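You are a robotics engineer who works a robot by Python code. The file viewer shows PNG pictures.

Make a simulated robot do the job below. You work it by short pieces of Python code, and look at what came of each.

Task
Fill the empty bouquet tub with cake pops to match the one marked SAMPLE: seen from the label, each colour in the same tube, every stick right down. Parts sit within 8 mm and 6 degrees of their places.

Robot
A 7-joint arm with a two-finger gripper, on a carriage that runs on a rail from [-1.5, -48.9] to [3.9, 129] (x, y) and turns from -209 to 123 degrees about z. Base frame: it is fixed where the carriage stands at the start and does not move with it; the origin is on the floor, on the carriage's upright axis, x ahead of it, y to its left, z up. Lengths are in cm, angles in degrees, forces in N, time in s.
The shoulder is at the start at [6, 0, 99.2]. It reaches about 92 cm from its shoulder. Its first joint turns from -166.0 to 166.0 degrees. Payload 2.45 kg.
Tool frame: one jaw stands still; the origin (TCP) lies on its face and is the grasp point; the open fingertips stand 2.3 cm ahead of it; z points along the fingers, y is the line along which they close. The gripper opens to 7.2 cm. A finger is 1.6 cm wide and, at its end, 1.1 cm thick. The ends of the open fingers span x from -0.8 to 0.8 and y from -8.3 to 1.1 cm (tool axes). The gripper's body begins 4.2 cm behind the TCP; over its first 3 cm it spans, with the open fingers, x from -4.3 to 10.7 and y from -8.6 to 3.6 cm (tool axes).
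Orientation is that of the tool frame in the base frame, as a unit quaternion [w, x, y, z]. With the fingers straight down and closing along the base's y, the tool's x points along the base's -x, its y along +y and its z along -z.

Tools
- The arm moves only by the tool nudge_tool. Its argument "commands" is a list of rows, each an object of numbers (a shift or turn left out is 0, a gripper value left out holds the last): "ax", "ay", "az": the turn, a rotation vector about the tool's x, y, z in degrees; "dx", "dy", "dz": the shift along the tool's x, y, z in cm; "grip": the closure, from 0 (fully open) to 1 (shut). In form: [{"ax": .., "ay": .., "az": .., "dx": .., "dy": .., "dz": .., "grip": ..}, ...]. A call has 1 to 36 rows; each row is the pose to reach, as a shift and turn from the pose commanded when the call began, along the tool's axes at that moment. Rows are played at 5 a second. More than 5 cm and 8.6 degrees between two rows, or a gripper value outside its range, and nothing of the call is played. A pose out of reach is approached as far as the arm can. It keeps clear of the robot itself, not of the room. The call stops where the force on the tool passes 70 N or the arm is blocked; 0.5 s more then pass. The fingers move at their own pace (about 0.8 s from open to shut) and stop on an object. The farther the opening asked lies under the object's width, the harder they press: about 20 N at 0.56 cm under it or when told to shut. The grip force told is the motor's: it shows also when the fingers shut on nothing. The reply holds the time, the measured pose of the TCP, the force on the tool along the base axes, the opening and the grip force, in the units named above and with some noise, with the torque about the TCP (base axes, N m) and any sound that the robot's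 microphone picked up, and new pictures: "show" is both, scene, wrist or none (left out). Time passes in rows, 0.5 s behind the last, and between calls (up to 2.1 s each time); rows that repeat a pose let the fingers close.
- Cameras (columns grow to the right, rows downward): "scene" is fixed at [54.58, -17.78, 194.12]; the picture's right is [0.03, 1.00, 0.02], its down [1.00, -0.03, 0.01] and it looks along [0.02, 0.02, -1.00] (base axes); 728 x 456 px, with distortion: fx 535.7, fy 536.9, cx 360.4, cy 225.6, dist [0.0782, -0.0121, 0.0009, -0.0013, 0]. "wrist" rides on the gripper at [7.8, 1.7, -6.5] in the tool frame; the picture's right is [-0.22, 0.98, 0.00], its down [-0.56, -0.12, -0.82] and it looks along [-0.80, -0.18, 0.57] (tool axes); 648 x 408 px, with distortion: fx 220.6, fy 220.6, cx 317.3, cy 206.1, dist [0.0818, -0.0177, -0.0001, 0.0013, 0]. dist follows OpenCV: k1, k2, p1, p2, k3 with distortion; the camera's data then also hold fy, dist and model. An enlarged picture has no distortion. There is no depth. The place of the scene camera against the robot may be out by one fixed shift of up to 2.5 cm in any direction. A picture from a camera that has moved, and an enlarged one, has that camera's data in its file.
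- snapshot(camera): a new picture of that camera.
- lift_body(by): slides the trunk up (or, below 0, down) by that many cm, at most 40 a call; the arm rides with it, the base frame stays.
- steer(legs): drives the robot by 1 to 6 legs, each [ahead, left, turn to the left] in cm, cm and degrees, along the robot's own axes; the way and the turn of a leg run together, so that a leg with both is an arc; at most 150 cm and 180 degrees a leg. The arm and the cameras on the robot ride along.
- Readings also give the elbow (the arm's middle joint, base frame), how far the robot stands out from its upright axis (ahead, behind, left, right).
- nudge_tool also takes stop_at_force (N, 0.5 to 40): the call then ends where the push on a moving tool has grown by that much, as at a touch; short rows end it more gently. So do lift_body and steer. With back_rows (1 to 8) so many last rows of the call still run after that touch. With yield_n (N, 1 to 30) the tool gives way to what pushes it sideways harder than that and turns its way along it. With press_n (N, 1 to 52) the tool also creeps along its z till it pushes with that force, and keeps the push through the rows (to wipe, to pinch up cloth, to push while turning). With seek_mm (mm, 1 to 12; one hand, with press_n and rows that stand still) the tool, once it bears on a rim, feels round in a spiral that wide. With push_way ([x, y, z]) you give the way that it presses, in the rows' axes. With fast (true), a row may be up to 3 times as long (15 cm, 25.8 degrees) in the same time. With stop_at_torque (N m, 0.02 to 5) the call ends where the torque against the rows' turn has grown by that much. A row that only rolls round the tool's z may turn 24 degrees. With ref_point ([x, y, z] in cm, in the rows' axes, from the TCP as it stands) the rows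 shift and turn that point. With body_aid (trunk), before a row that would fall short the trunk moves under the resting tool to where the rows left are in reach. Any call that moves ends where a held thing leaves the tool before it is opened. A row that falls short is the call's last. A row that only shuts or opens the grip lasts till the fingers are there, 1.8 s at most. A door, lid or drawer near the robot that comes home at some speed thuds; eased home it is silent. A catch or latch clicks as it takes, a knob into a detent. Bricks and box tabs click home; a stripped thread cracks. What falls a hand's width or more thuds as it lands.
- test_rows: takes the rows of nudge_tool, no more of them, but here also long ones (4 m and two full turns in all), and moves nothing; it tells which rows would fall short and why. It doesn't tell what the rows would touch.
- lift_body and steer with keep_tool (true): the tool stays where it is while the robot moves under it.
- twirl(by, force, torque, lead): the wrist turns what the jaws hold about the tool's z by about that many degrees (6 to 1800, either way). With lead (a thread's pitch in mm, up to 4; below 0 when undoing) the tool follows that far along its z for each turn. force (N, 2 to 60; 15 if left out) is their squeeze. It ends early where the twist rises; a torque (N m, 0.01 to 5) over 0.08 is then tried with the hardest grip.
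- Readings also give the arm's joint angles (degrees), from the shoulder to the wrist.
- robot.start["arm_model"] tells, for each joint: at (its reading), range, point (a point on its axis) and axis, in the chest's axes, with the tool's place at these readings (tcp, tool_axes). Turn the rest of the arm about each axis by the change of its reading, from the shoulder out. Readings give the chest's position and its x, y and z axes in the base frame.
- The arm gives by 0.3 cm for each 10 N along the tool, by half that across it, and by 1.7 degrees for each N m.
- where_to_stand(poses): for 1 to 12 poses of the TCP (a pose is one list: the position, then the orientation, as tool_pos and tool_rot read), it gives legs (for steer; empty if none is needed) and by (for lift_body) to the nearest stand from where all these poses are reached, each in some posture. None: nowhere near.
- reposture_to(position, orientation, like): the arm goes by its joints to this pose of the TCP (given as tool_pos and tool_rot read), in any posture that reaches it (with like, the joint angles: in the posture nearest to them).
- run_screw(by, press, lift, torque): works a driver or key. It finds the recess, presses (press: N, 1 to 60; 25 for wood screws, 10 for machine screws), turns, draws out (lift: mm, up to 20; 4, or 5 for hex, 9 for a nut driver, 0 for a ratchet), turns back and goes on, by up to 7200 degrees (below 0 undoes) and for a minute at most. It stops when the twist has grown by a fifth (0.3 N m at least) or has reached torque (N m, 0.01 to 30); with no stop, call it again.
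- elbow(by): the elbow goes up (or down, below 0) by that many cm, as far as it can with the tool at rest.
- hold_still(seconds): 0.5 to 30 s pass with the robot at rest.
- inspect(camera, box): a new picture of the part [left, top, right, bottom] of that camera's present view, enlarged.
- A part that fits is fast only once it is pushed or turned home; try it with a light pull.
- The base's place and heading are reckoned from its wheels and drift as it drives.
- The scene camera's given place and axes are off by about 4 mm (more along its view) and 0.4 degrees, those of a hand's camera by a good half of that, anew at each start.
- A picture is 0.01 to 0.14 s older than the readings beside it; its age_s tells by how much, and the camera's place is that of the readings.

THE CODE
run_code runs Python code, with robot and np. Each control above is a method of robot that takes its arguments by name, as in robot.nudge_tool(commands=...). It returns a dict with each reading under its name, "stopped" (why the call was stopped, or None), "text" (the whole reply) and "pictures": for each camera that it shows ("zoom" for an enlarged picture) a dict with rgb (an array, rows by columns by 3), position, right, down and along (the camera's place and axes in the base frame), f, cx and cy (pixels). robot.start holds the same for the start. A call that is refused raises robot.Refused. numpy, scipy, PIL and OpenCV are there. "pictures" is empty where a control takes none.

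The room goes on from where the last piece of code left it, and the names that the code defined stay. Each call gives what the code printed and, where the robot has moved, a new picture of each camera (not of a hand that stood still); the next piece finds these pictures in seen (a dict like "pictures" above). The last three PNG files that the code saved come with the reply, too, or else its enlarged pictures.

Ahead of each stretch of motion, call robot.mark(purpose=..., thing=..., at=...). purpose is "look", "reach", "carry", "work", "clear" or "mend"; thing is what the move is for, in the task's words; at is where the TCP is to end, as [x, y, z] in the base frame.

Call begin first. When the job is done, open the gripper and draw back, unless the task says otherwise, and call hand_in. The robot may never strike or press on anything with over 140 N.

Request:
begin()

```text
The code runs in /workdir/runs/start0.
clock: 0.0
tool_pos: [40.99, 18.11, 123.14]
tool_rot: [0.001, 0.0, 1.0, -0.001]
wrist_force: [0.3, 0.0, 0.6]
ft_torque: [0.01, 0.04, 0.02]
gripper_width: 7.21
finger_force: 0.1
joint angles: [-35.1, 4.3, -8.3, 89.4, -32.2, 104.3, -6.0]
elbow: [12.05, 3.62, 139.18]
trunk travel left (down, up): [-47.5, 11.5]
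robot x, y, heading: [-0.07, -0.12, -0.2]
stands out: [45.8, 22.8, 150.4, 70.2]
chest position: [-0.0, 0.2, 99.23]
chest axes: [[1.0, 0.0, 0.0], [0.0, 1.0, 0.0], [0.0, 0.0, 1.0]]
at 0 s; pictures: scene, wrist
```

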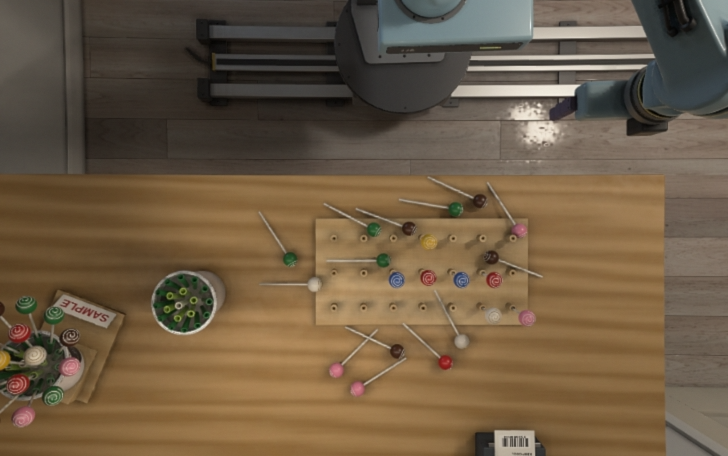

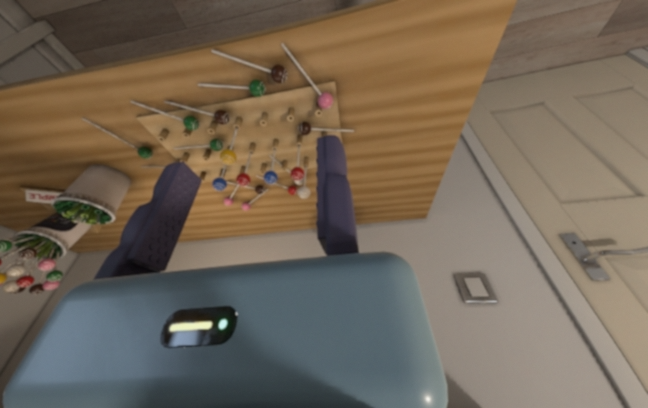

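```python
import cv2, json
from PIL import Image
print(robot.start.keys())
for k,v in robot.start.items():
    if k!='pictures': print(k, v)
for c,p in robot.start['pictures'].items():
    print(c,{k:v for k,v in p.items() if k!='rgb'})
a=robot.inspect(camera='scene',box=[0,270,140,440])
b=robot.inspect(camera='scene',box=[135,250,245,350])
c=robot.inspect(camera='scene',box=[240,160,560,410])
for r in (a,b,c):
    p=r['pictures']['zoom']; print(p['rgb'].shape,{k:v for k,v in p.items() if k!='rgb'})
```

```text
dict_keys(['stopped', 'text', 'clock', 'tool_pos', 'tool_rot', 'wrist_force', 'ft_torque', 'gripper_width', 'finger_force', 'joint angles', 'elbow', 'trunk travel left (down, up)', 'robot x, y, heading', 'stands out', 'chest position', 'chest axes', 'pictures', 'arm_model'])
stopped None
text clock: 0.0
tool_pos: [40.99, 18.11, 123.14]
tool_rot: [0.001, 0.0, 1.0, -0.001]
wrist_force: [0.3, 0.0, 0.6]
ft_torque: [0.01, 0.04, 0.02]
gripper_width: 7.21
finger_force: 0.1
joint angles: [-35.1, 4.3, -8.3, 89.4, -32.2, 104.3, -6.0]
elbow: [12.05, 3.62, 139.18]
trunk travel left (down, up): [-47.5, 11.5]
robot x, y, heading: [-0.07, -0.12, -0.2]
stands out: [45.8, 22.8, 150.4, 70.2]
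chest position: [-0.0, 0.2, 99.23]
chest axes: [[1.0, 0.0, 0.0], [0.0, 1.0, 0.0], [0.0, 0.0, 1.0]]
clock 0.0
tool_pos [40.99, 18.11, 123.14]
tool_rot [0.001, 0.0, 1.0, -0.001]
wrist_force [0.3, 0.0, 0.6]
ft_torque [0.01, 0.04, 0.02]
gripper_width 7.21
finger_force 0.1
joint angles [-35.1, 4.3, -8.3, 89.4, -32.2, 104.3, -6.0]
elbow [12.05, 3.62, 139.18]
trunk travel left (down, up) [-47.5, 11.5]
robot x, y, heading [-0.07, -0.12, -0.2]
stands out [45.8, 22.8, 150.4, 70.2]
chest position [-0.0, 0.2, 99.23]
chest axes [[1.0, 0.0, 0.0], [0.0, 1.0, 0.0], [0.0, 0.0, 1.0]]
arm_model {'at': [-35.06, 4.29, -8.29, 89.44, -32.17, 104.34, -6.05], 'range': [[-164.0, 164.0], [-84.0, 118.0], [-147.0, 147.0], [2.0, 147.0], [-164.0, 164.0], [-164.0, 164.0], [-172.0, 172.0]], 'point': [[6.0, 0.0, -16.84], [6.0, 0.0, 0.0], [6.75, 0.52, 12.14], [11.9, 3.46, 40.19], [21.34, 8.27, 43.34], [40.98, 18.17, 41.92], [40.98, 18.17, 34.92]], 'axis': [[0.0, 0.0, -1.0], [-0.5744, 0.8186, 0.0], [0.0613, 0.043, 0.9972], [-0.4506, 0.8926, -0.0108], [0.8912, 0.4491, -0.0644], [0.0912, 0.8611, -0.5002], [0.0001, 0.0, -1.0]], 'slides': [False, False, False, False, False, False, False], 'tcp': [40.98, 18.17, 23.76], 'tool_axes': [[-1.0, -0.0001, 0.0], [-0.0001, 1.0, 0.0], [0.0001, 0.0, -1.0]]}
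scene {'position': array([ 54.58, -17.78, 194.12]), 'right': array([0.0299, 0.9994, 0.0162]), 'down': array([ 0.9994, -0.0301,  0.0148]), 'along': array([ 0.0153,  0.0158, -0.9998]), 'f': 535.7, 'cx': 360.4, 'cy': 225.6, 'fy': 536.9, 'dist': array([ 0.0782, -0.0121,  0.0009, -0.0013,  0.    ]), 'model': 'radial', 'age_s': 0.106}
wrist {'position': array([ 33.27,  19.85, 129.38]), 'right': array([ 2.174e-01,  9.761e-01, -5.000e-04]), 'down': array([ 0.5598, -0.1243,  0.8193]), 'along': array([ 0.7996, -0.1784, -0.5734]), 'f': 220.6, 'cx': 317.3, 'cy': 206.1, 'fy': 220.6, 'dist': array([ 0.0818, -0.0177, -0.0001,  0.0013,  0.    ]), 'model': 'radial', 'age_s': 0.032}
(453, 728, 3) {'position': array([ 54.58, -17.78, 194.12]), 'right': array([0.0299, 0.9994, 0.0162]), 'down': array([ 0.9994, -0.0301,  0.0148]), 'along': array([ 0.0153,  0.0158, -0.9998]), 'f': 1464.1, 'cx': 996.3, 'cy': -116.8, 'age_s': 0.106}
(453, 728, 3) {'position': array([ 54.58, -17.78, 194.12]), 'right': array([0.0299, 0.9994, 0.0162]), 'down': array([ 0.9994, -0.0301,  0.0148]), 'along': array([ 0.0153,  0.0158, -0.9998]), 'f': 2450.1, 'cx': 1133.2, 'cy': -109.5, 'age_s': 0.106}
(453, 728, 3) {'position': array([ 54.58, -17.78, 194.12]), 'right': array([0.0299, 0.9994, 0.0162]), 'down': array([ 0.9994, -0.0301,  0.0148]), 'along': array([ 0.0153,  0.0158, -0.9998]), 'f': 981.0, 'cx': 292.5, 'cy': 119.6, 'age_s': 0.106}
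at 0 s; pictures: 002_zoom.png, 003_zoom.png, 004_zoom.png
```

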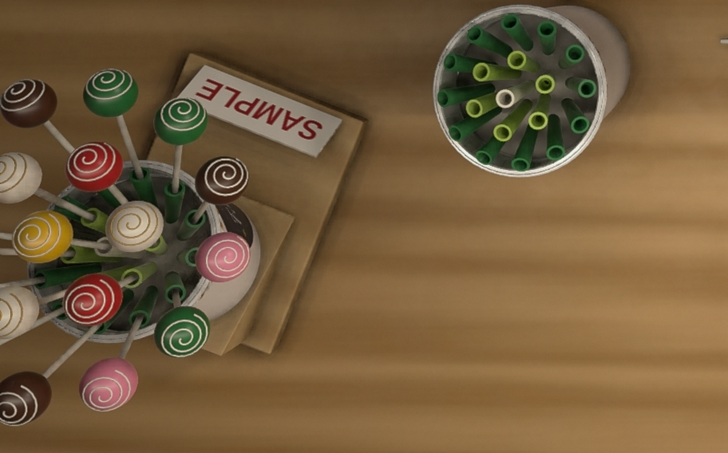

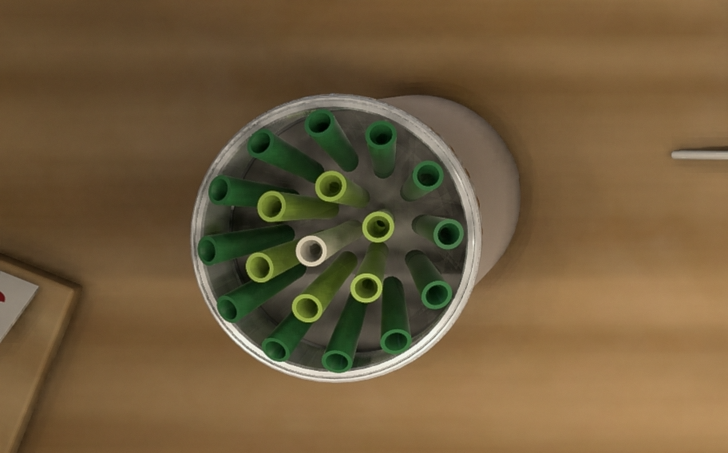

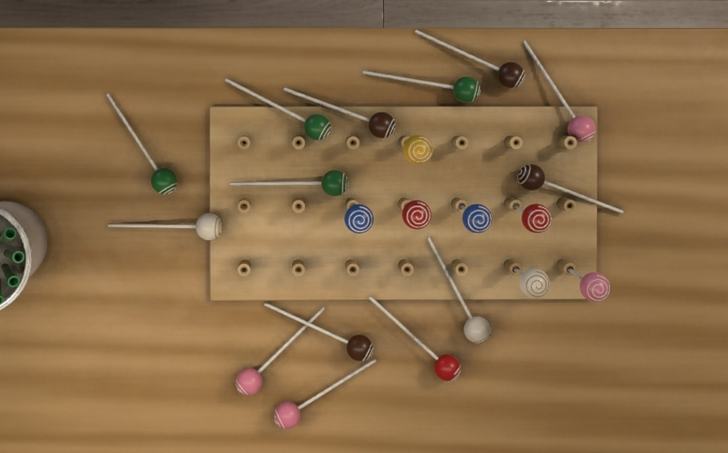

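```python
a=robot.inspect(camera='wrist',box=[0,160,140,300])
b=robot.inspect(camera='scene',box=[0,285,130,435])
c=robot.inspect(camera='wrist',box=[70,30,370,220])
import os
print(os.getcwd(), os.listdir('.'))
```

```text
/workdir/runs/start0 ['now.json', '.link', '.new', '.mark', '.shown', 'printed.txt', 'pics']
at 0 s; pictures: 005_zoom.png, 006_zoom.png, 007_zoom.png
```

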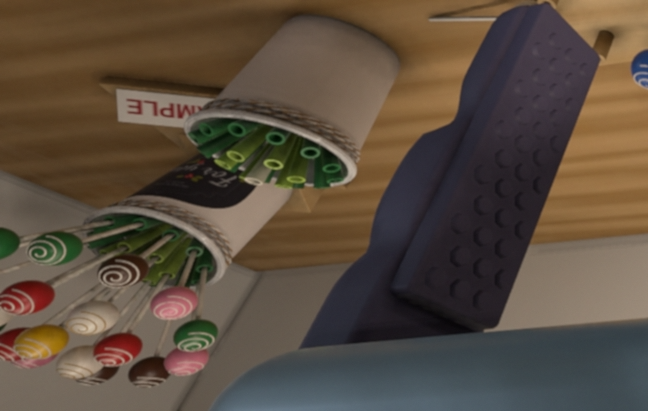

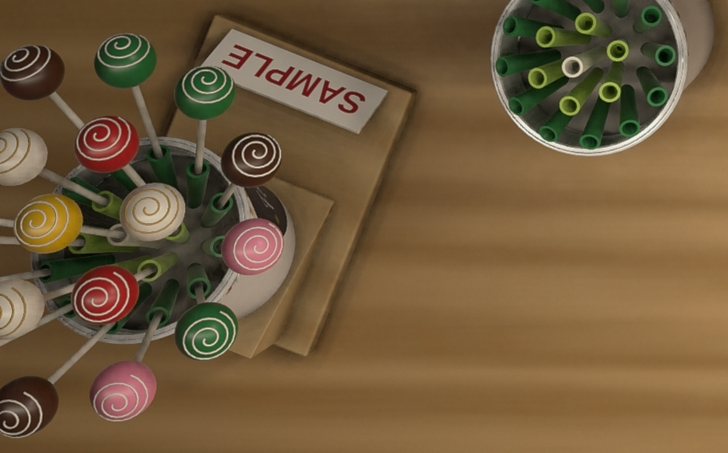

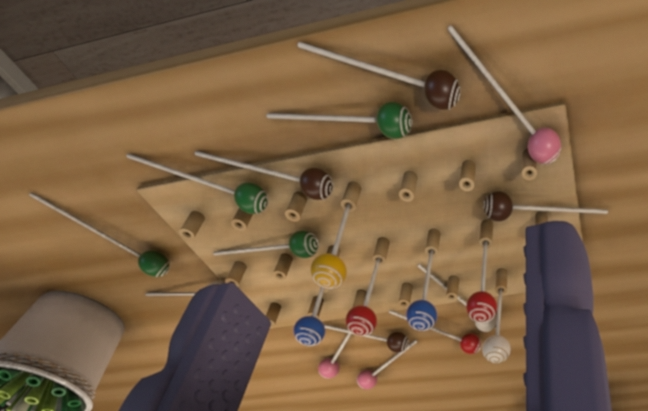

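```python
from scipy.spatial.transform import Rotation as Rot
from scipy.optimize import least_squares
def ray(p,uv):
    u,v=uv
    if 'dist' in p and p['dist'] is not None and np.any(p['dist']):
        K=np.array([[p['f'],0,p['cx']],[0,p.get('fy',p['f']),p['cy']],[0,0,1]])
        x,y=cv2.undistortPoints(np.array([[[u,v]]],float),K,np.array(p['dist'],float))[0,0]
    else:
        x=(u-p['cx'])/p['f'];y=(v-p['cy'])/p['f']
    d=x*np.array(p['right'])+y*np.array(p['down'])+np.array(p['along'])
    return np.array(p['position'],float),d/np.linalg.norm(d)
def proj(p,X):
    X=np.atleast_2d(X)-p['position']
    c=np.stack([X@p['right'],X@p['down'],X@p['along']],1)
    x=c[:,0]/c[:,2];y=c[:,1]/c[:,2]
    if 'dist' in p and p['dist'] is not None and np.any(p['dist']):
        k1,k2,p1,p2,k3=p['dist'];r2=x*x+y*y;g=1+k1*r2+k2*r2*r2
        x,y=x*g+2*p1*x*y+p2*(r2+2*x*x),y*g+p1*(r2+2*y*y)+2*p2*x*y
    return np.stack([p['f']*x+p['cx'],p.get('fy',p['f'])*y+p['cy']],1)
def tri(rays):
    A=np.zeros((3,3));b=np.zeros(3)
    for o,d in rays:
        M=np.eye(3)-np.outer(d,d);A+=M;b+=M@o
    X=np.linalg.solve(A,b)
    return X,[np.linalg.norm(np.cross(X-o,d)) for o,d in rays]
def onz(p,uv,z):
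    o,d=ray(p,uv);return o+d*(z-o[2])/d[2]
W0=c['pictures']['zoom']
S0=robot.inspect(camera='scene',box=[240,160,560,410])['pictures']['zoom']
pairs={'g1':((164,180),(153,263)),'g1tip':((108,94),(31,194)),'g2':((317,127),(251,198)),'g2tip':((226,80),(127,156)),
'b1':((381,125),(316,184)),'b1tip':((285,89),(196,153)),'g4':((466,90),(394,120)),'g4tip':((363,72),(267,116)),'b2':((511,75),(443,89)),'b2tip':((416,31),(298,45)),
'p1':((581,129),(544,145)),'p1tip':((525,41),(451,27)),'b3':((530,177),(497,206)),'b3tip':((623,212),(607,212)),'g3':((334,183),(304,244)),'g3tip':((230,184),(215,253)),
'yel':((417,149),(328,271)),'bl1':((359,218),(309,331)),'r1':((416,214),(361,320)),'bl2':((477,218),(421,315)),'r2':((536,218),(482,306)),'w':((535,283),(496,348)),
'p2':((248,381),(328,369)),'p3':((287,415),(366,379)),'b4':((359,348),(397,342)),'r3':((447,367),(470,343)),'peg':((244,143),(186,231)),'peg5':((461,143),(407,194))}
for k,(s,w) in pairs.items():
    X,e=tri([ray(S0,s),ray(W0,w)]);print(k,X.round(1),np.round(e,2))
```

```text
g1 [ 62.3 -30.5  85.6] [0.18 0.18]
g1tip [ 52.6 -36.6  84.4] [0.21 0.21]
g2 [ 57.  -13.5  86.1] [0.18 0.18]
g2tip [ 51.4 -23.5  84.3] [0.26 0.26]
b1 [57.  -6.4 86. ] [0.13 0.13]
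b1tip [ 52.6 -16.9  84.2] [0.23 0.23]
g4 [53.4  3.3 84.8] [0.16 0.16]
g4tip [51.  -8.1 84. ] [0.2 0.2]
b2 [51.9  8.5 84.7] [0.13 0.13]
b2tip [46.5 -2.  84. ] [0.24 0.24]
p1 [58.2 16.  85.4] [0.06 0.06]
p1tip [48.1 10.4 83.5] [0.13 0.13]
b3 [63.4 10.1 85.7] [0.05 0.05]
b3tip [67.8 21.  84. ] [0. 0.]
g3 [ 63.3 -11.8  86. ] [0.1 0.1]
g3tip [ 63.1 -23.3  84.9] [0.15 0.15]
yel [59.3 -3.9 96.3] [0.07 0.07]
bl1 [ 66.  -10.   96.6] [0.08 0.08]
r1 [65.9 -4.2 96.3] [0.05 0.05]
bl2 [66.5  1.9 96.3] [0.05 0.05]
r2 [66.7  8.  96.1] [0.02 0.02]
w [73.2  7.6 96.2] [0.03 0.03]
p2 [ 85.  -21.9  85.8] [0.02 0.02]
p3 [ 89.  -17.7  85.6] [0.1 0.1]
b4 [81.9 -9.5 85.4] [0.04 0.04]
r3 [84.4  0.3 85.3] [0.01 0.01]
peg [ 58.3 -21.6  87.4] [0.29 0.29]
peg5 [59.3  2.2 87. ] [0.08 0.08]
at 0 s; pictures: 008_zoom.png
```

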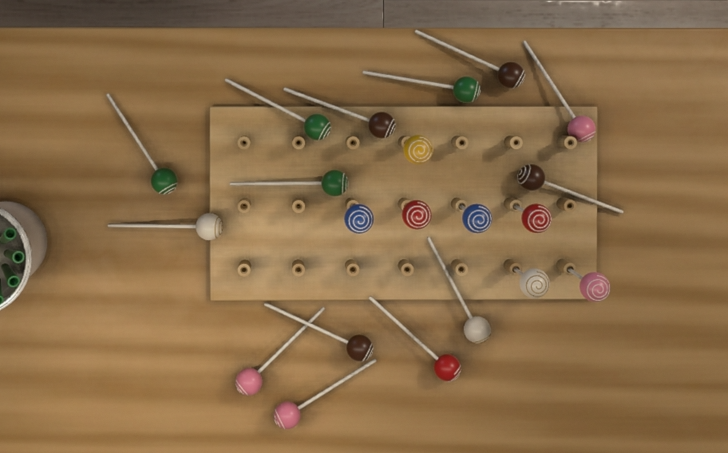

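```python
a=robot.inspect(camera='wrist',box=[0,225,80,300])
b=robot.inspect(camera='wrist',box=[20,160,140,240])
c2=robot.inspect(camera='scene',box=[500,0,728,150])
```

```text
at 0 s; pictures: 009_zoom.png, 010_zoom.png, 011_zoom.png
```

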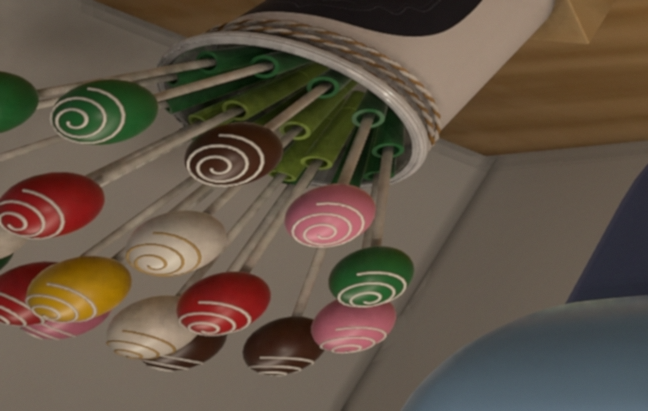

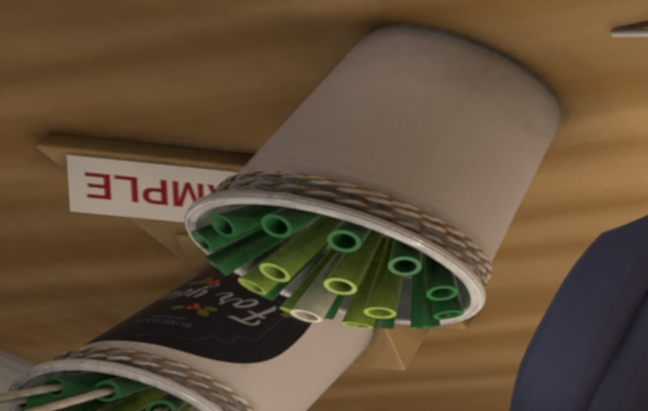

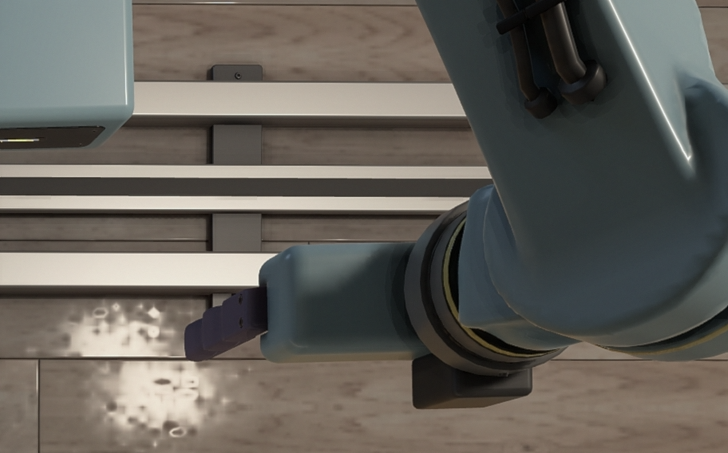

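```python
import time
AM=robot.start['arm_model']
q0=np.array(AM['at']);PT=np.array(AM['point']);AX=np.array(AM['axis']);AX/=np.linalg.norm(AX,axis=1)[:,None]
LIM=np.array(AM['range']);TCP0=np.array(AM['tcp']);R0=np.array(AM['tool_axes']).T
def rotm(ax,a):
    x,y,z=ax;c,s=np.cos(a),np.sin(a);C=1-c
    return np.array([[c+x*x*C,x*y*C-z*s,x*z*C+y*s],[y*x*C+z*s,c+y*y*C,y*z*C-x*s],[z*x*C-y*s,z*y*C+x*s,c+z*z*C]])
def fk(q,full=False):
    R=np.eye(3);t=np.zeros(3);pts=[];axs=[]
    for i in range(7):
        pts.append(R@PT[i]+t);axs.append(R@AX[i])
        Ri=rotm(AX[i],np.radians(q[i]-q0[i]));ti=PT[i]-Ri@PT[i]
        t=R@ti+t;R=R@Ri
    if full: return R@TCP0+t,R@R0,np.array(pts),np.array(axs)
    return R@TCP0+t,R@R0
p,R,pts,axs=fk(np.zeros(7),True);print(p.round(2),R.round(2),pts.round(2),axs.round(3),sep='\n')
def q2R(q): return Rot.from_quat([q[1],q[2],q[3],q[0]]).as_matrix()
def R2q(R):
    x,y,z,w=Rot.from_matrix(R).as_quat();return [float(w),float(x),float(y),float(z)]
def zoom(cam,box): return robot.inspect(camera=cam,box=[float(x) for x in box])['pictures']['zoom']
T0=zoom('scene',[132,264,246,338])
TW0=zoom('wrist',[45,185,125,235])
SA0=zoom('scene',[0,290,100,362]); 
print({k:v for k,v in T0.items() if k!='rgb'})
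```

```text
[ 6.01  0.   91.16]
[[ 1.  0.  0.]
 [-0.  1.  0.]
 [-0. -0.  1.]]
[[ 6.000e+00  0.000e+00 -1.684e+01]
 [ 6.000e+00  0.000e+00  0.000e+00]
 [ 6.000e+00 -1.000e-02  1.217e+01]
 [ 9.830e+00 -0.000e+00  4.059e+01]
 [ 6.010e+00  0.000e+00  5.096e+01]
 [ 6.010e+00  0.000e+00  7.300e+01]
 [ 6.010e+00  0.000e+00  8.000e+01]]
[[ 0.     0.    -1.   ]
 [ 0.     1.     0.   ]
 [ 0.    -0.     1.   ]
 [ 0.     1.     0.   ]
 [ 0.    -0.     1.   ]
 [ 0.     0.866  0.5  ]
 [ 0.     0.     1.   ]]
{'position': array([ 54.58, -17.78, 194.12]), 'right': array([0.0299, 0.9994, 0.0162]), 'down': array([ 0.9994, -0.0301,  0.0148]), 'along': array([ 0.0153,  0.0158, -0.9998]), 'f': 3298.8, 'cx': 1405.6, 'cy': -232.0, 'age_s': 0.106}
at 0 s; pictures: 012_zoom.png, 013_zoom.png, 014_zoom.png
```

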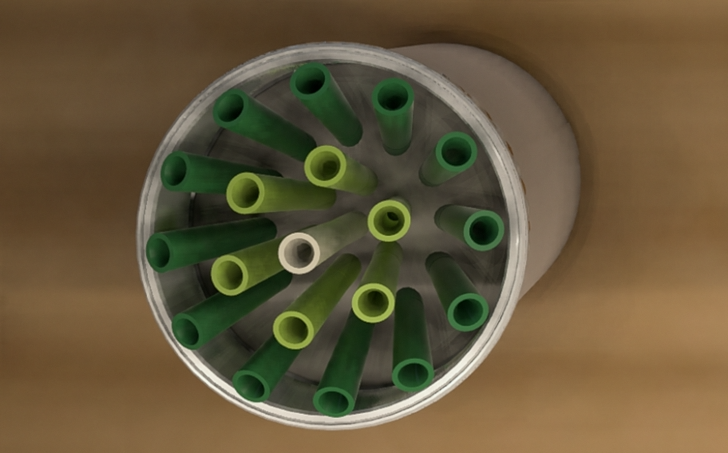

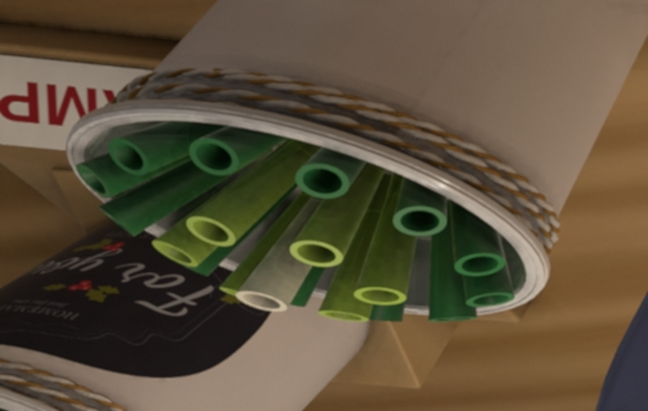

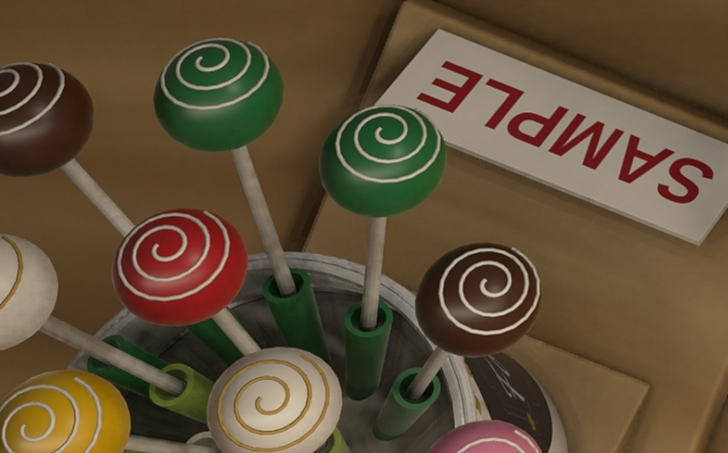

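```python
sc_c=(299,253)
sc_in=[(389,220),(373,302),(293,329),(230,274),(245,192),(325,166)]
sc_out=[(483,230),(467,312),(412,375),(334,401),(252,385),(187,331),(157,252),(174,171),(230,106),(311,79),(392,96),(456,151)]
wr={'c':(261,300),'i0':(316,252),'i1':(380,295),'i2':(344,315),'i5':(210,231),'i4':(175,253),'o11':(323,180),'o0':(419,220),'o1':(478,264),'o2':(490,299),'o10':(213,156),'o9':(127,155),'o8':(90,178)}
scd={'c':sc_c};scd.update({f'i{k}':v for k,v in enumerate(sc_in)});scd.update({f'o{k}':v for k,v in enumerate(sc_out)})
for k,w in wr.items():
    X,e=tri([ray(T0,scd[k]),ray(TW0,w)]);print(k,X.round(2),np.round(e,2))
def mouths(P):
    cx,cy,zc,zi,zo,ri,ro,pi_,po=P[:9]
    M={'c':np.array([cx,cy,zc])}
    for k in range(6):
        a=np.radians(pi_-60*k);M[f'i{k}']=np.array([cx+ri*np.cos(a),cy+ri*np.sin(a),zi])
    for k in range(12):
        a=np.radians(po-30*k);M[f'o{k}']=np.array([cx+ro*np.cos(a),cy+ro*np.sin(a),zo])
    return M
def res(P):
    M=mouths(P);r=[]
    for k,v in scd.items(): r+=list(proj(T0,M[k])[0]-v)
    for k,v in wr.items(): r+=list(proj(TW0,M[k]+[0,0,0]+P[9]*np.array(TW0['down']))[0]-v)
    return np.array(r)
s=least_squares(res,[70,-50,97,96,95,2.5,5,105,90,0]);print(s.x.round(2),np.abs(s.fun).max(),s.fun.std())
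TUB0=s.x.copy()
SAs=zoom('scene',[0,285,130,435]); SAw=zoom('wrist',[0,225,80,300])
pp={'g_b':((205,92),(105,112)),'b_a':((251,160),(234,154)),'p_a':((252,247),(330,215)),'g_c':((206,331),(371,277)),'p_b':((123,390),(353,327)),'r_a':((107,144),(50,206)),'w_a':((152,212),(176,243)),'r_b':((106,294),(224,303)),'y':((48,223),(79,289)),'b_b':((23,407),(283,347))}
for k,(a_,b_) in pp.items():
    X,e=tri([ray(SAs,a_),ray(SAw,b_)]);print(k,X.round(1),np.round(e,2))
```

```text
c [ 68.77 -48.4   99.56] [0.18 0.18]
i0 [ 68.05 -46.09  98.6 ] [0.18 0.18]
i1 [ 70.42 -46.62  98.62] [0.16 0.16]
i2 [ 71.14 -48.93  98.63] [0.14 0.14]
i5 [ 66.4  -47.86  98.65] [0.19 0.19]
i4 [ 67.1  -50.17  98.66] [0.17 0.17]
o11 [ 66.26 -44.42  97.42] [0.17 0.17]
o0 [ 68.6  -43.71  97.42] [0.17 0.17]
o1 [ 70.99 -44.25  97.46] [0.17 0.17]
o2 [ 72.8  -45.91  97.46] [0.15 0.15]
o10 [ 64.57 -46.22  97.45] [0.19 0.19]
o9 [ 63.99 -48.55  97.47] [0.2 0.2]
o8 [ 64.69 -50.94  97.45] [0.21 0.21]
[ 68.77 -48.04 100.47  99.54  98.4    2.41   4.71 107.23  92.12  -0.82] 3.3601676589855742 0.9769458296659564
g_b [ 68.8 -66.8 103.9] [0.19 0.19]
b_a [ 72.5 -64.1 104.6] [0.18 0.18]
p_a [ 76.8 -63.5 106. ] [0.16 0.16]
g_c [ 80.7 -65.1 107.7] [0.13 0.13]
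p_b [ 83.1 -68.5 109.3] [0.09 0.09]
r_a [ 70.8 -70.1 107.3] [0.19 0.19]
w_a [ 74.3 -67.5 108. ] [0.17 0.17]
r_b [ 78.1 -69.1 109.5] [0.14 0.14]
y [ 74.2 -71.6 109.9] [0.17 0.17]
b_b [ 83.5 -73.2 109.9] [0.16 0.16]
at 0 s; pictures: 015_zoom.png, 016_zoom.png
```

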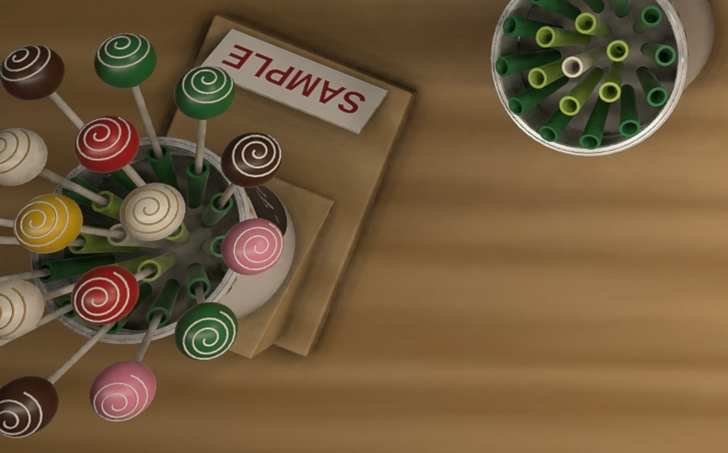

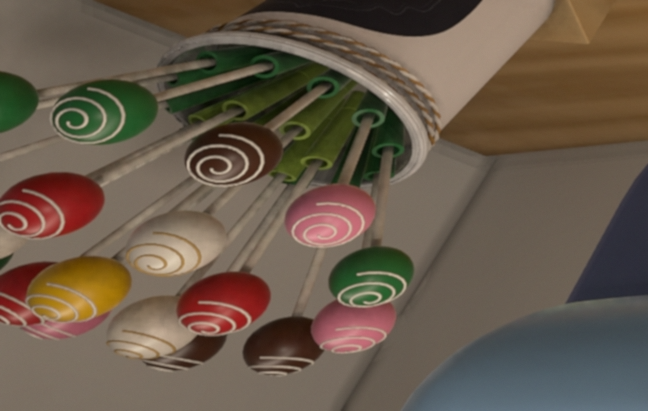

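```python
def Rz(a): return rotm((0,0,1),np.radians(a))
def Ry(a): return rotm((0,1,0),np.radians(a))
def Rx(a): return rotm((1,0,0),np.radians(a))
A6=np.array([0,np.sqrt(3)/2,0.5]);LT=18.16
E0=np.array([3.83,0,40.59]);F0=np.array([-3.83,0,32.41])
def wrap(a): return (np.array(a)+180)%360-180
def ik(p,R,sh,q3,hd=0):
    """p,R in base; sh shoulder position; returns list of solutions"""
    H=Rz(hd).T;W=H@(p-LT*R[:,2]-sh);R=H@R;d=np.linalg.norm(W)
    a=np.linalg.norm(E0);b=np.linalg.norm(F0)
    cg=(d*d-a*a-b*b)/(2*a*b)
    if abs(cg)>1: return []
    q4=np.degrees(np.arccos(cg)+np.arctan2(3.83,40.59)+np.arctan2(3.83,32.41))
    v=Rz(q3)@(E0+Ry(q4)@F0);r=np.hypot(v[0],v[2])
    if abs(W[2])>r: return []
    q2=np.degrees(np.arccos(W[2]/r)-np.arctan2(v[0],v[2]))
    u=Ry(q2)@v;yaw=np.degrees(np.arctan2(W[1],W[0])-np.arctan2(u[1],u[0]))
    Rf=Rz(yaw)@Ry(q2)@Rz(q3)@Ry(q4);M=Rf.T@R
    c6=(M[2,2]-0.25)/0.75
    if abs(c6)>1: return []
    out=[]
    for sgn in (1,-1):
        q6=sgn*np.degrees(np.arccos(c6));R6=rotm(A6,np.radians(q6));z=R6[:,2]
        q5=np.degrees(np.arctan2(M[1,2],M[0,2])-np.arctan2(z[1],z[0]))
        N=(Rz(q5)@R6).T@M;q7=np.degrees(np.arctan2(N[1,0],N[0,0]))
        out.append(wrap([-yaw,q2,q3,q4,q5,q6,q7]))
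    return out
def inlim(q,m=0): return np.all(q>=LIM[:,0]+m)&np.all(q<=LIM[:,1]-m)
print(ik(np.array([40.99,18.11,123.14]),q2R([0,0,1,0]),np.array([6,0,99.3]),-8.3))
def unit(v): v=np.array(v,float);return v/np.linalg.norm(v)
def azv(a,el=0): a,el=np.radians(a),np.radians(el);return np.array([np.cos(a)*np.cos(el),np.sin(a)*np.cos(el),np.sin(el)])
def frame_xz(x,z):
    z=unit(z);x=unit(x-z*(np.dot(x,z)));return np.stack([x,np.cross(z,x),z],1)
def graspR(u,zdir,theta):
    """u: unit tip->ball; zdir: rough approach; theta: angle between tool z and ball->tip"""
    u=unit(u);n=unit(zdir-u*np.dot(zdir,u));t=np.radians(theta)
    z=n*np.sin(t)-u*np.cos(t);return frame_xz(u,z)
np.set_printoptions(suppress=True,precision=2,linewidth=160)
sh=np.array([5.55,-15,99.3])
print('insertions')
C=np.array([68.8,-48.4,88.])
for appr in (0,-30,-60):
  for nm,az,ln in (('far',appr,25),('c',0,0),('near',appr+180,25),('left',appr+90,25),('right',appr-90,25)):
    u=azv(az,90-ln);R=graspR(u,azv(appr),80);p=C+16*u-1.6*R[:,2]
    print(appr,nm,[s.round(0) for s in ik(p,R,sh,0)])
print('picks')
lying={'g1':((62.3,-30.5),(52.6,-36.6)),'g2':((57,-13.5),(51.4,-23.5)),'b1':((57,-6.4),(52.6,-16.9)),'g4':((53.4,3.3),(51,-8.1)),'b2':((51.9,8.5),(46.5,-2)),'p1':((58.2,16),(48.1,10.4)),'b3':((63.4,10.1),(67.8,21)),'g3':((63.3,-11.8),(63.1,-23.3))}
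for k,(b_,t_) in lying.items():
    u=unit([b_[0]-t_[0],b_[1]-t_[1],1.3]);R=graspR(u,np.array([0,0,-1.]),83);p=np.array([*b_,85.3])-3*u-1.6*R[:,2]
    print(k,[s.round(0) for s in ik(p,R,sh,0)])
```

```text
[array([-34.9856577 ,   4.27062771,  -8.3       ,  89.34294835,
       -32.23439387, 104.49747   ,  -6.18155602]), array([ -34.9856577 ,    4.27062771,   -8.3       ,   89.34294835,
       -146.53134698, -104.49747   , -120.47850913])]
insertions
0 far [array([32., 47.,  0., 68., 54., 34., 93.]), array([  32.,   47.,    0.,   68., -109.,  -34.,  -70.])]
0 c [array([ 37.,  41.,   0.,  94., 111.,  55.,  21.]), array([  37.,   41.,    0.,   94.,  -40.,  -55., -130.])]
0 near [array([ 42.,  46.,   0., 107., 108., 102., -14.]), array([  42.,   46.,    0.,  107.,   -9., -102., -131.])]
0 left [array([ 30.,  38.,   0., 105., 130.,  56., -20.]), array([  30.,   38.,    0.,  105.,  -20.,  -56., -170.])]
0 right [array([44., 49.,  0., 81., 96., 61., 55.]), array([ 44.,  49.,   0.,  81., -51., -61., -92.])]
-30 far [array([  28.,   45.,    0.,   72.,  -17.,    9., -167.]), array([ 28.,  45.,   0.,  72., 168.,  -9.,  18.])]
-30 c [array([ 27.,  37.,   0., 101., 173.,  45., -15.]), array([  27.,   37.,    0.,  101.,   16.,  -45., -171.])]
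-30 near [array([ 27.,  43.,   0., 116., 152., 101., -33.]), array([  27.,   43.,    0.,  116.,   35., -101., -150.])]
-30 left [array([  18.,   40.,    0.,   99., -169.,   50.,  -54.]), array([ 18.,  40.,   0.,  99.,  37., -50., 152.])]
-30 right [array([ 36.,  39.,   0., 101., 152.,  49.,  22.]), array([  36.,   39.,    0.,  101.,   -2.,  -49., -132.])]
-60 far [array([  23.,   48.,    0.,   67.,  -73.,   39., -108.]), array([ 23.,  48.,   0.,  67., 127., -39.,  92.])]
-60 c [array([  17.,   42.,    0.,   92., -135.,   58.,  -56.]), array([ 17.,  42.,   0.,  92.,  77., -58., 156.])]
-60 near [array([  12.,   47.,    0.,  104., -166.,  102.,  -53.]), array([  12.,   47.,    0.,  104.,   78., -102., -169.])]
-60 left [array([  12.,   51.,    0.,   77., -124.,   65.,  -93.]), array([ 12.,  51.,   0.,  77.,  91., -65., 122.])]
-60 right [array([  24.,   38.,    0.,  104., -153.,   59.,  -15.]), array([  24.,   38.,    0.,  104.,   58.,  -59., -164.])]
picks
g1 [array([ 17.,  45.,   0.,  90., -14.,  52., 117.]), array([  17.,   45.,    0.,   90., -167.,  -52.,  -35.])]
g2 [array([  1.,  38.,   0., 106., -12.,  42., 108.]), array([   1.,   38.,    0.,  106., -170.,  -42.,  -50.])]
b1 [array([ -7.,  39.,   0., 105., -12.,  43., 109.]), array([  -7.,   39.,    0.,  105., -170.,  -43.,  -49.])]
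g4 [array([-18.,  38.,   0., 107., -12.,  41., 110.]), array([ -18.,   38.,    0.,  107., -170.,  -41.,  -48.])]
b2 [array([-25.,  38.,   0., 107., -12.,  42., 132.]), array([ -25.,   38.,    0.,  107., -170.,  -42.,  -26.])]
p1 [array([-31.,  47.,   0.,  87., -15.,  55., 167.]), array([ -31.,   47.,    0.,   87., -165.,  -55.,   16.])]
b3 [array([-25.,  56.,   0.,  67., -18.,  67., -61.]), array([ -25.,   56.,    0.,   67., -161.,  -67.,  155.])]
g3 [array([ -0.,  46.,   0.,  88., -15.,  53.,  78.]), array([  -0.,   46.,    0.,   88., -167.,  -53.,  -74.])]
at 0 s; pictures: none, as the robot has not moved
```

```python
rs=[robot.snapshot(camera='wrist') for _ in range(6)]
print(rs[0].keys())
for r in rs: print(r.get('tool_pos'),r.get('tool_rot'),r['pictures']['wrist']['position'],r['pictures']['wrist']['along']*100, r.get('clock'))
def rows_from(p0,R0_,poses,grips=None):
    rows=[];prev=np.zeros(3)
    for i,(p,R) in enumerate(poses):
        d=R0_.T@(p-p0);rv=Rot.from_matrix(R0_.T@R).as_rotvec(degrees=True)
        n=np.linalg.norm(rv)
        if n>1e-6:
            alt=rv*(n-360)/n
            if np.linalg.norm(alt-prev)<np.linalg.norm(rv-prev): rv=alt
        prev=rv
        row=dict(dx=d[0],dy=d[1],dz=d[2],ax=rv[0],ay=rv[1],az=rv[2])
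        if grips is not None and grips[i] is not None: row['grip']=grips[i]
        rows.append({k:round(float(v),4) for k,v in row.items()})
    return rows
sh=np.array([5.55,-15,99.3])
Rl=frame_xz(np.array([0,0,1.]),azv(12,-22));pl=np.array([58,-66,116.])
print([s.round(0) for s in ik(pl,Rl,sh,0)])
cam=pl+Rl@np.array([7.8,1.7,-6.5]);print(cam)
def wcam(p,R):
    return dict(position=p+R@np.array([7.8,1.7,-6.5]),right=R@unit([-0.2174,0.9761,0]),down=R@unit([-0.5598,-0.1243,-0.8193]),along=R@unit([-0.7996,-0.1784,0.5734]),f=220.6,cx=317.3,cy=206.1,dist=np.array([0.0818,-0.0177,0,0.0013,0]))
print(proj(wcam(pl,Rl),np.array([[68.8,-48.4,99],[68.8,-54,90],[68.8,-53,84],[74,-72,110],[70,-80,106],[80,-79,110],[66,-74,104]])))
t=robot.test_rows(commands=[dict(dx=0,dy=-3,dz=0)]);print(t)
```

```text
dict_keys(['stopped', 'text', 'taken', 'pictures'])
None None [ 33.27  19.85 129.38] [ 79.96 -17.84 -57.34] None
None None [ 33.27  19.85 129.38] [ 79.96 -17.84 -57.34] None
None None [ 33.27  19.85 129.38] [ 79.96 -17.84 -57.34] None
None None [ 33.27  19.85 129.38] [ 79.96 -17.84 -57.34] None
None None [ 33.27  19.85 129.38] [ 79.96 -17.84 -57.34] None
None None [ 33.27  19.85 129.38] [ 79.96 -17.84 -57.34] None
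[array([57., 48.,  0., 50., 47., 79., 68.]), array([ 57.,  48.,   0.,  50., -88., -79., -67.])]
[ 55.32 -68.31 125.67]
[[232.45 143.54]
 [289.26 168.83]
 [294.08 179.48]
 [437.34  13.12]
 [530.32  91.95]
 [550.16 -71.93]
 [435.66 149.64]]
{'stopped': None, 'text': 'every row is in reach', 'every row is in reach': '', 'pictures': {}}
at 0 s; pictures: scene, wrist
```

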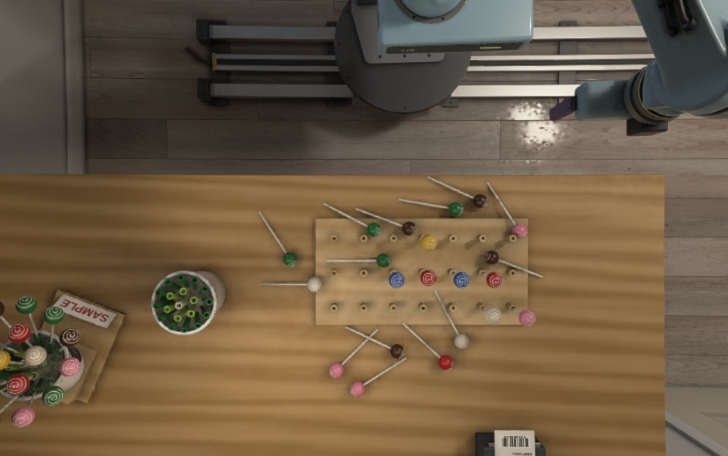

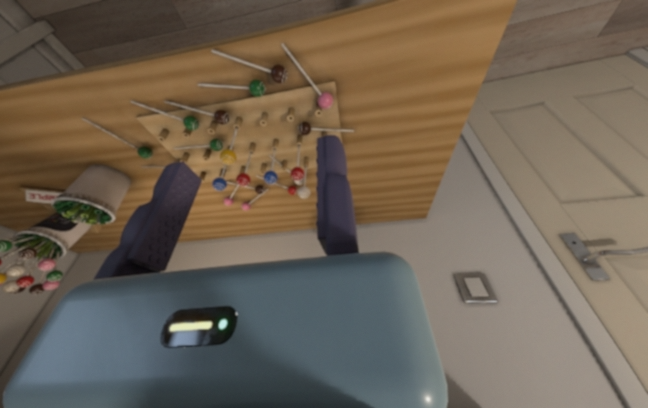

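```python
import pickle
SC=robot.start['pictures']['scene']
# sharp reference tiles of the untouched table
def tiles(cam,boxes): return [zoom(cam,b) for b in boxes]
boxes=[[x,y,x+120,y+75] for y in (168,228,288,335) for x in (245,340,435)]
ST0=tiles('scene',boxes)
WT0=tiles('wrist',[[x,y,x+108,y+68] for y in (35,90,145) for x in (75,165,255)])
LOG=[]
def log(r,tag=''):
    w=robot.snapshot(camera='wrist')['pictures']['wrist']
    LOG.append(dict(tag=tag,r={k:v for k,v in r.items() if k!='pictures'},cam={k:v for k,v in w.items() if k!='rgb'}))
    return w
log(robot.start,'start')
robot.mark(purpose='look',thing='label of the empty tub and the SAMPLE tub',at=[60,-68,118])
r=robot.steer(legs=[[-0.45,-15,0]]);print(r['text']);w=log(r,'steer');print(w['position'],w['along'])
```

```text
clock: 1.6
tool_pos: [40.43, 3.29, 122.98]
tool_rot: [0.001, 0.0, 1.0, -0.001]
wrist_force: [0.2, -0.7, -0.9]
ft_torque: [0.0, -0.01, 0.0]
gripper_width: 7.21
finger_force: 0.1
joint angles: [-35.1, 4.3, -8.3, 89.4, -32.2, 104.3, -6.0]
elbow: [11.44, -11.44, 139.45]
trunk travel left (down, up): [-47.5, 11.5]
robot x, y, heading: [-0.53, -14.68, -0.1]
stands out: [45.8, 22.8, 165.3, 55.4]
chest position: [-0.53, -14.89, 99.15]
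chest axes: [[1.0, 0.0, 0.0001], [0.0, 1.0, 0.0], [-0.0001, 0.0, 1.0]]
[ 32.8    4.97 129.37] [ 0.8  -0.18 -0.57]
at 2 s; pictures: scene, wrist, 043_zoom.png, 044_zoom.png, 045_zoom.png
```

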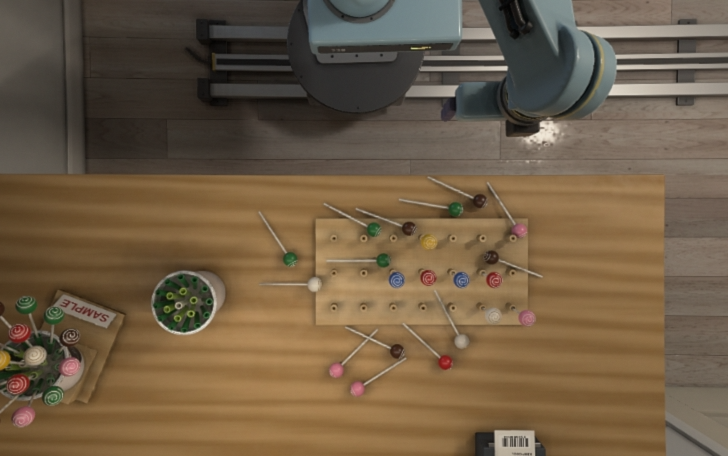

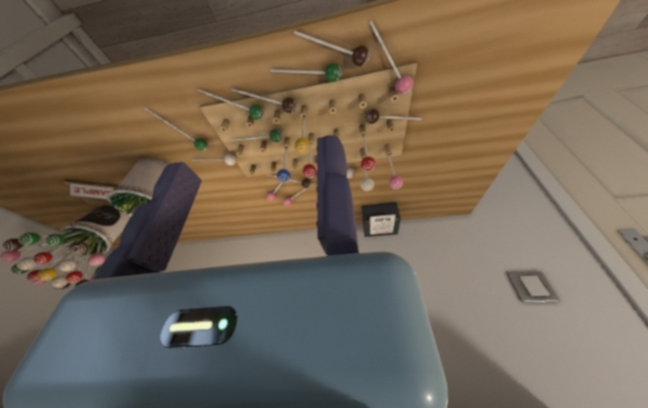

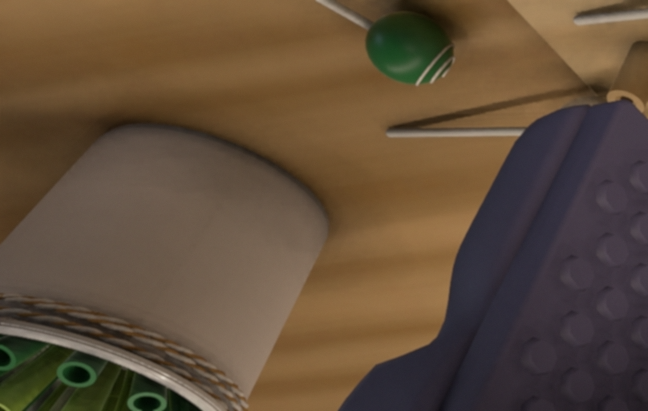

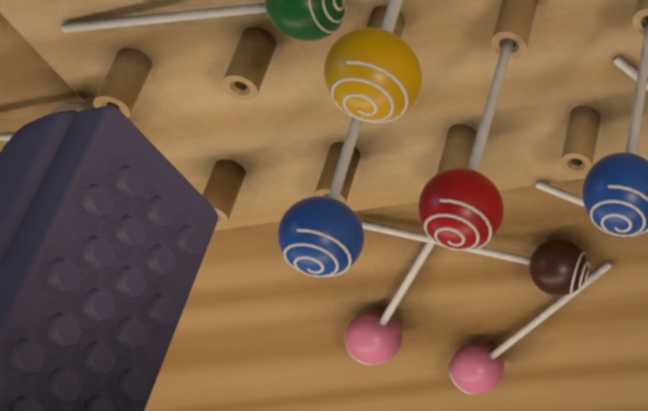

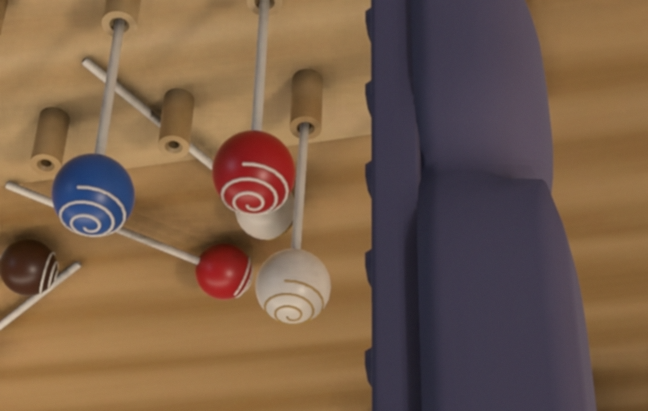

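```python
WT1=tiles('wrist',[[x,y,x+108,y+68] for y in (15,70,125,160) for x in (135,225,320)])
G1=zoom('scene',[430,20,630,146])
SAw1=zoom('wrist',[0,195,130,295])
SAw1b=zoom('wrist',[0,225,110,293])
```

```text
at 2 s; pictures: 062_zoom.png, 063_zoom.png, 064_zoom.png
```

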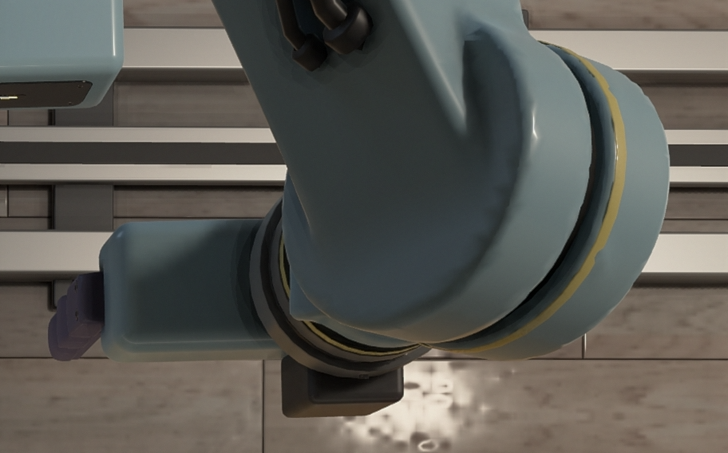

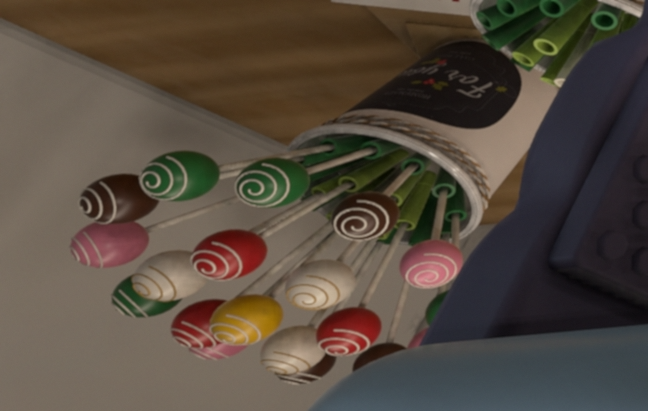

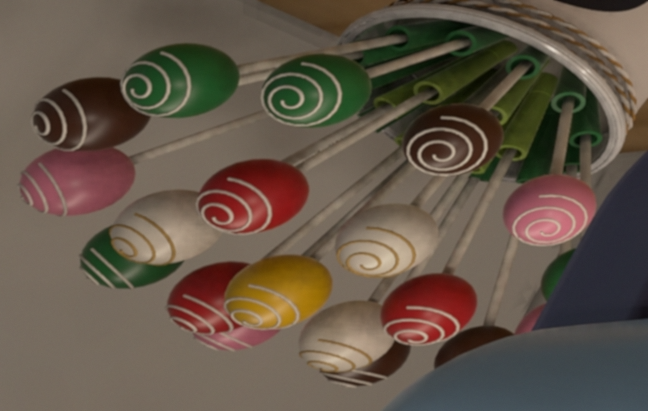

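```python
Rc0=np.stack([robot.start['pictures']['wrist'][k] for k in ('right','down','along')],1)
U,_,Vt=np.linalg.svd(R0.T@Rc0);RTC=U@Vt;PTC=np.array([7.75,1.69,-6.5])
def tool_from_cam(w):
    Rc=np.stack([w[k] for k in ('right','down','along')],1);U,_,Vt=np.linalg.svd(Rc@RTC.T);R=U@Vt
    return np.array(w['position'])-R@PTC,R
print(tool_from_cam(w))
def jpath(qa,qb,sh,n):
    out=[]
    for s in np.linspace(0,1,n):
        p,R=fk(qa+(qb-qa)*s);out.append((p-[6,0,0]+sh,R))
    return out
from scipy.spatial.transform import Slerp
def retime(path,vmax=4.6,wmax=8.0,ramp=3,vlim=None):
    """path: dense list of (p,R); returns rows' poses with eased ends"""
    P=np.array([p for p,R in path]);RR=Rot.from_matrix(np.array([R for p,R in path]))
    dp=np.linalg.norm(np.diff(P,axis=0),axis=1);dr=np.degrees((RR[:-1].inv()*RR[1:]).magnitude())
    vm=vmax if vlim is None else np.minimum(vmax,(vlim[1:]+vlim[:-1])/2)
    c=np.maximum(np.maximum(dp/vm,dr/wmax),1e-9);S=np.r_[0,np.cumsum(c)];L=S[-1]
    n=1
    while True:
        v=np.minimum(1,np.minimum((np.arange(n)+0.7)/ramp,(n-np.arange(n)-0.5)/ramp)) if ramp else np.ones(n)
        if v.sum()>=L: break
        n+=1
    s=np.minimum(np.cumsum(v)/v.sum()*L,L)
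    sl=Slerp(S,RR)
    return [(np.array([np.interp(x,S,P[:,i]) for i in range(3)]),sl(x).as_matrix()) for x in s]
sh=np.array([5.5,-14.9,99.15])
Rl=frame_xz(np.array([0,0,1.]),azv(8,-12));pl=np.array([59,-66,118.])
qb=ik(pl,Rl,sh,0)[0];print(qb)
print(proj(wcam(pl,Rl),np.array([[68.8,-48.4,99],[68.8,-54,90],[72.5,-52.5,90],[68.8,-53,84],[74,-72,110],[70,-80,106],[80,-79,110],[66,-74,104]])))
qa=np.array(r['joint angles'],float)
path=jpath(qa,qb,sh,100)
pc,Rcur=tool_from_cam(w)
ps=retime(path);ps[-1]=(pl,Rl);print(len(ps));print(np.array([p for p,R in ps]))
rows=rows_from(pc,Rcur,ps);print(robot.test_rows(commands=rows)['text'])
```

```text
(array([ 40.55,   3.29, 122.87]), array([[-1., -0.,  0.],
       [-0.,  1.,  0.],
       [-0.,  0., -1.]]))
[56.17 46.25  0.   55.2  61.71 73.82 62.61]
[[240.16 188.71]
 [292.04 209.7 ]
 [287.32 192.15]
 [296.45 219.77]
 [412.04  83.43]
 [499.95 138.85]
 [491.62  23.35]
 [426.4  187.86]]
26
[[ 41.     3.16 122.82]
 [ 42.22   2.81 122.58]
 [ 44.2    2.1  122.21]
 [ 46.44   1.1  121.83]
 [ 48.69  -0.15 121.47]
 [ 50.93  -1.64 121.15]
 [ 53.13  -3.4  120.85]
 [ 55.27  -5.41 120.58]
 [ 57.32  -7.68 120.33]
 [ 59.25 -10.21 120.11]
 [ 61.03 -12.99 119.91]
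 [ 62.65 -16.03 119.73]
 [ 64.06 -19.3  119.57]
 [ 65.25 -22.8  119.43]
 [ 66.18 -26.51 119.3 ]
 [ 66.83 -30.42 119.17]
 [ 67.17 -34.5  119.05]
 [ 67.18 -38.73 118.94]
 [ 66.84 -43.08 118.82]
 [ 66.14 -47.46 118.69]
 [ 65.1  -51.77 118.56]
 [ 63.73 -55.99 118.42]
 [ 62.06 -60.1  118.26]
 [ 60.43 -63.42 118.12]
 [ 59.36 -65.36 118.02]
 [ 59.   -66.   118.  ]]
every row is in reach
at 2 s; pictures: scene, wrist
```

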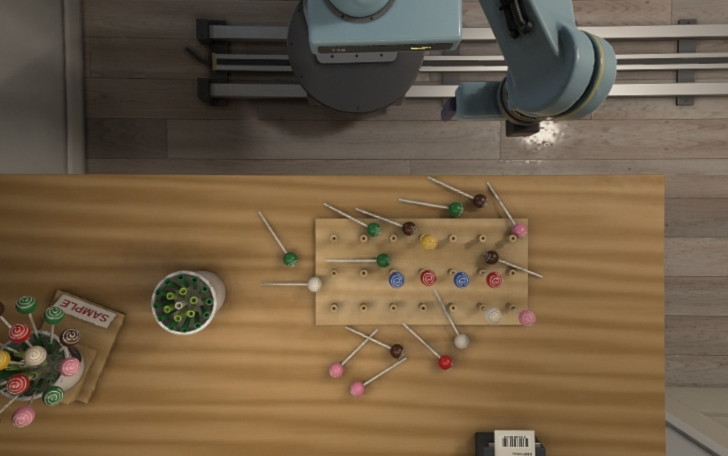

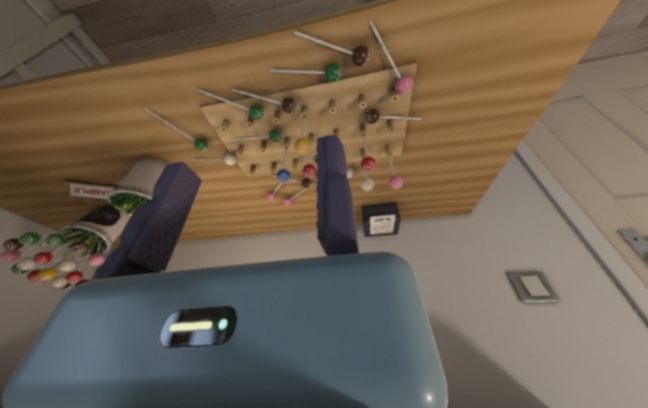

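```python
robot.mark(purpose='look',thing='label of the empty tub',at=[59,-66,118])
r=robot.nudge_tool(commands=rows);print(r['text']);w=log(r,'look');p_,R_=tool_from_cam(w);print(p_,Rot.from_matrix(Rl.T@R_).as_rotvec(degrees=True))
WL0=w
WL_s=zoom('wrist',[340,0,640,200]);WL_t=zoom('wrist',[190,160,320,242]);G2=zoom('scene',[0,90,240,280])
```

```text
clock: 8.0
tool_pos: [59.02, -66.04, 118.27]
tool_rot: [-0.044, 0.776, 0.053, 0.627]
wrist_force: [0.7, -0.3, -0.1]
ft_torque: [-0.03, -0.01, -0.02]
gripper_width: 7.21
finger_force: 0.1
joint angles: [42.0, 49.3, -34.2, 55.1, 77.8, 91.0, 57.6]
elbow: [28.58, -38.41, 123.46]
joints allow a turn about the tool's z of: [110.0, -230.0]
trunk travel left (down, up): [-47.5, 11.5]
robot x, y, heading: [-0.24, -14.88, 0.0]
stands out: [61.9, 22.8, 165.3, 59.9]
chest position: [-0.44, -14.89, 99.18]
chest axes: [[1.0, 0.0, 0.0], [0.0, 1.0, -0.0001], [0.0, 0.0001, 1.0]]
[ 58.98 -66.09 118.24] [-0.11 -0.2   0.2 ]
at 8 s; pictures: scene, wrist, 069_zoom.png, 070_zoom.png, 071_zoom.png
```

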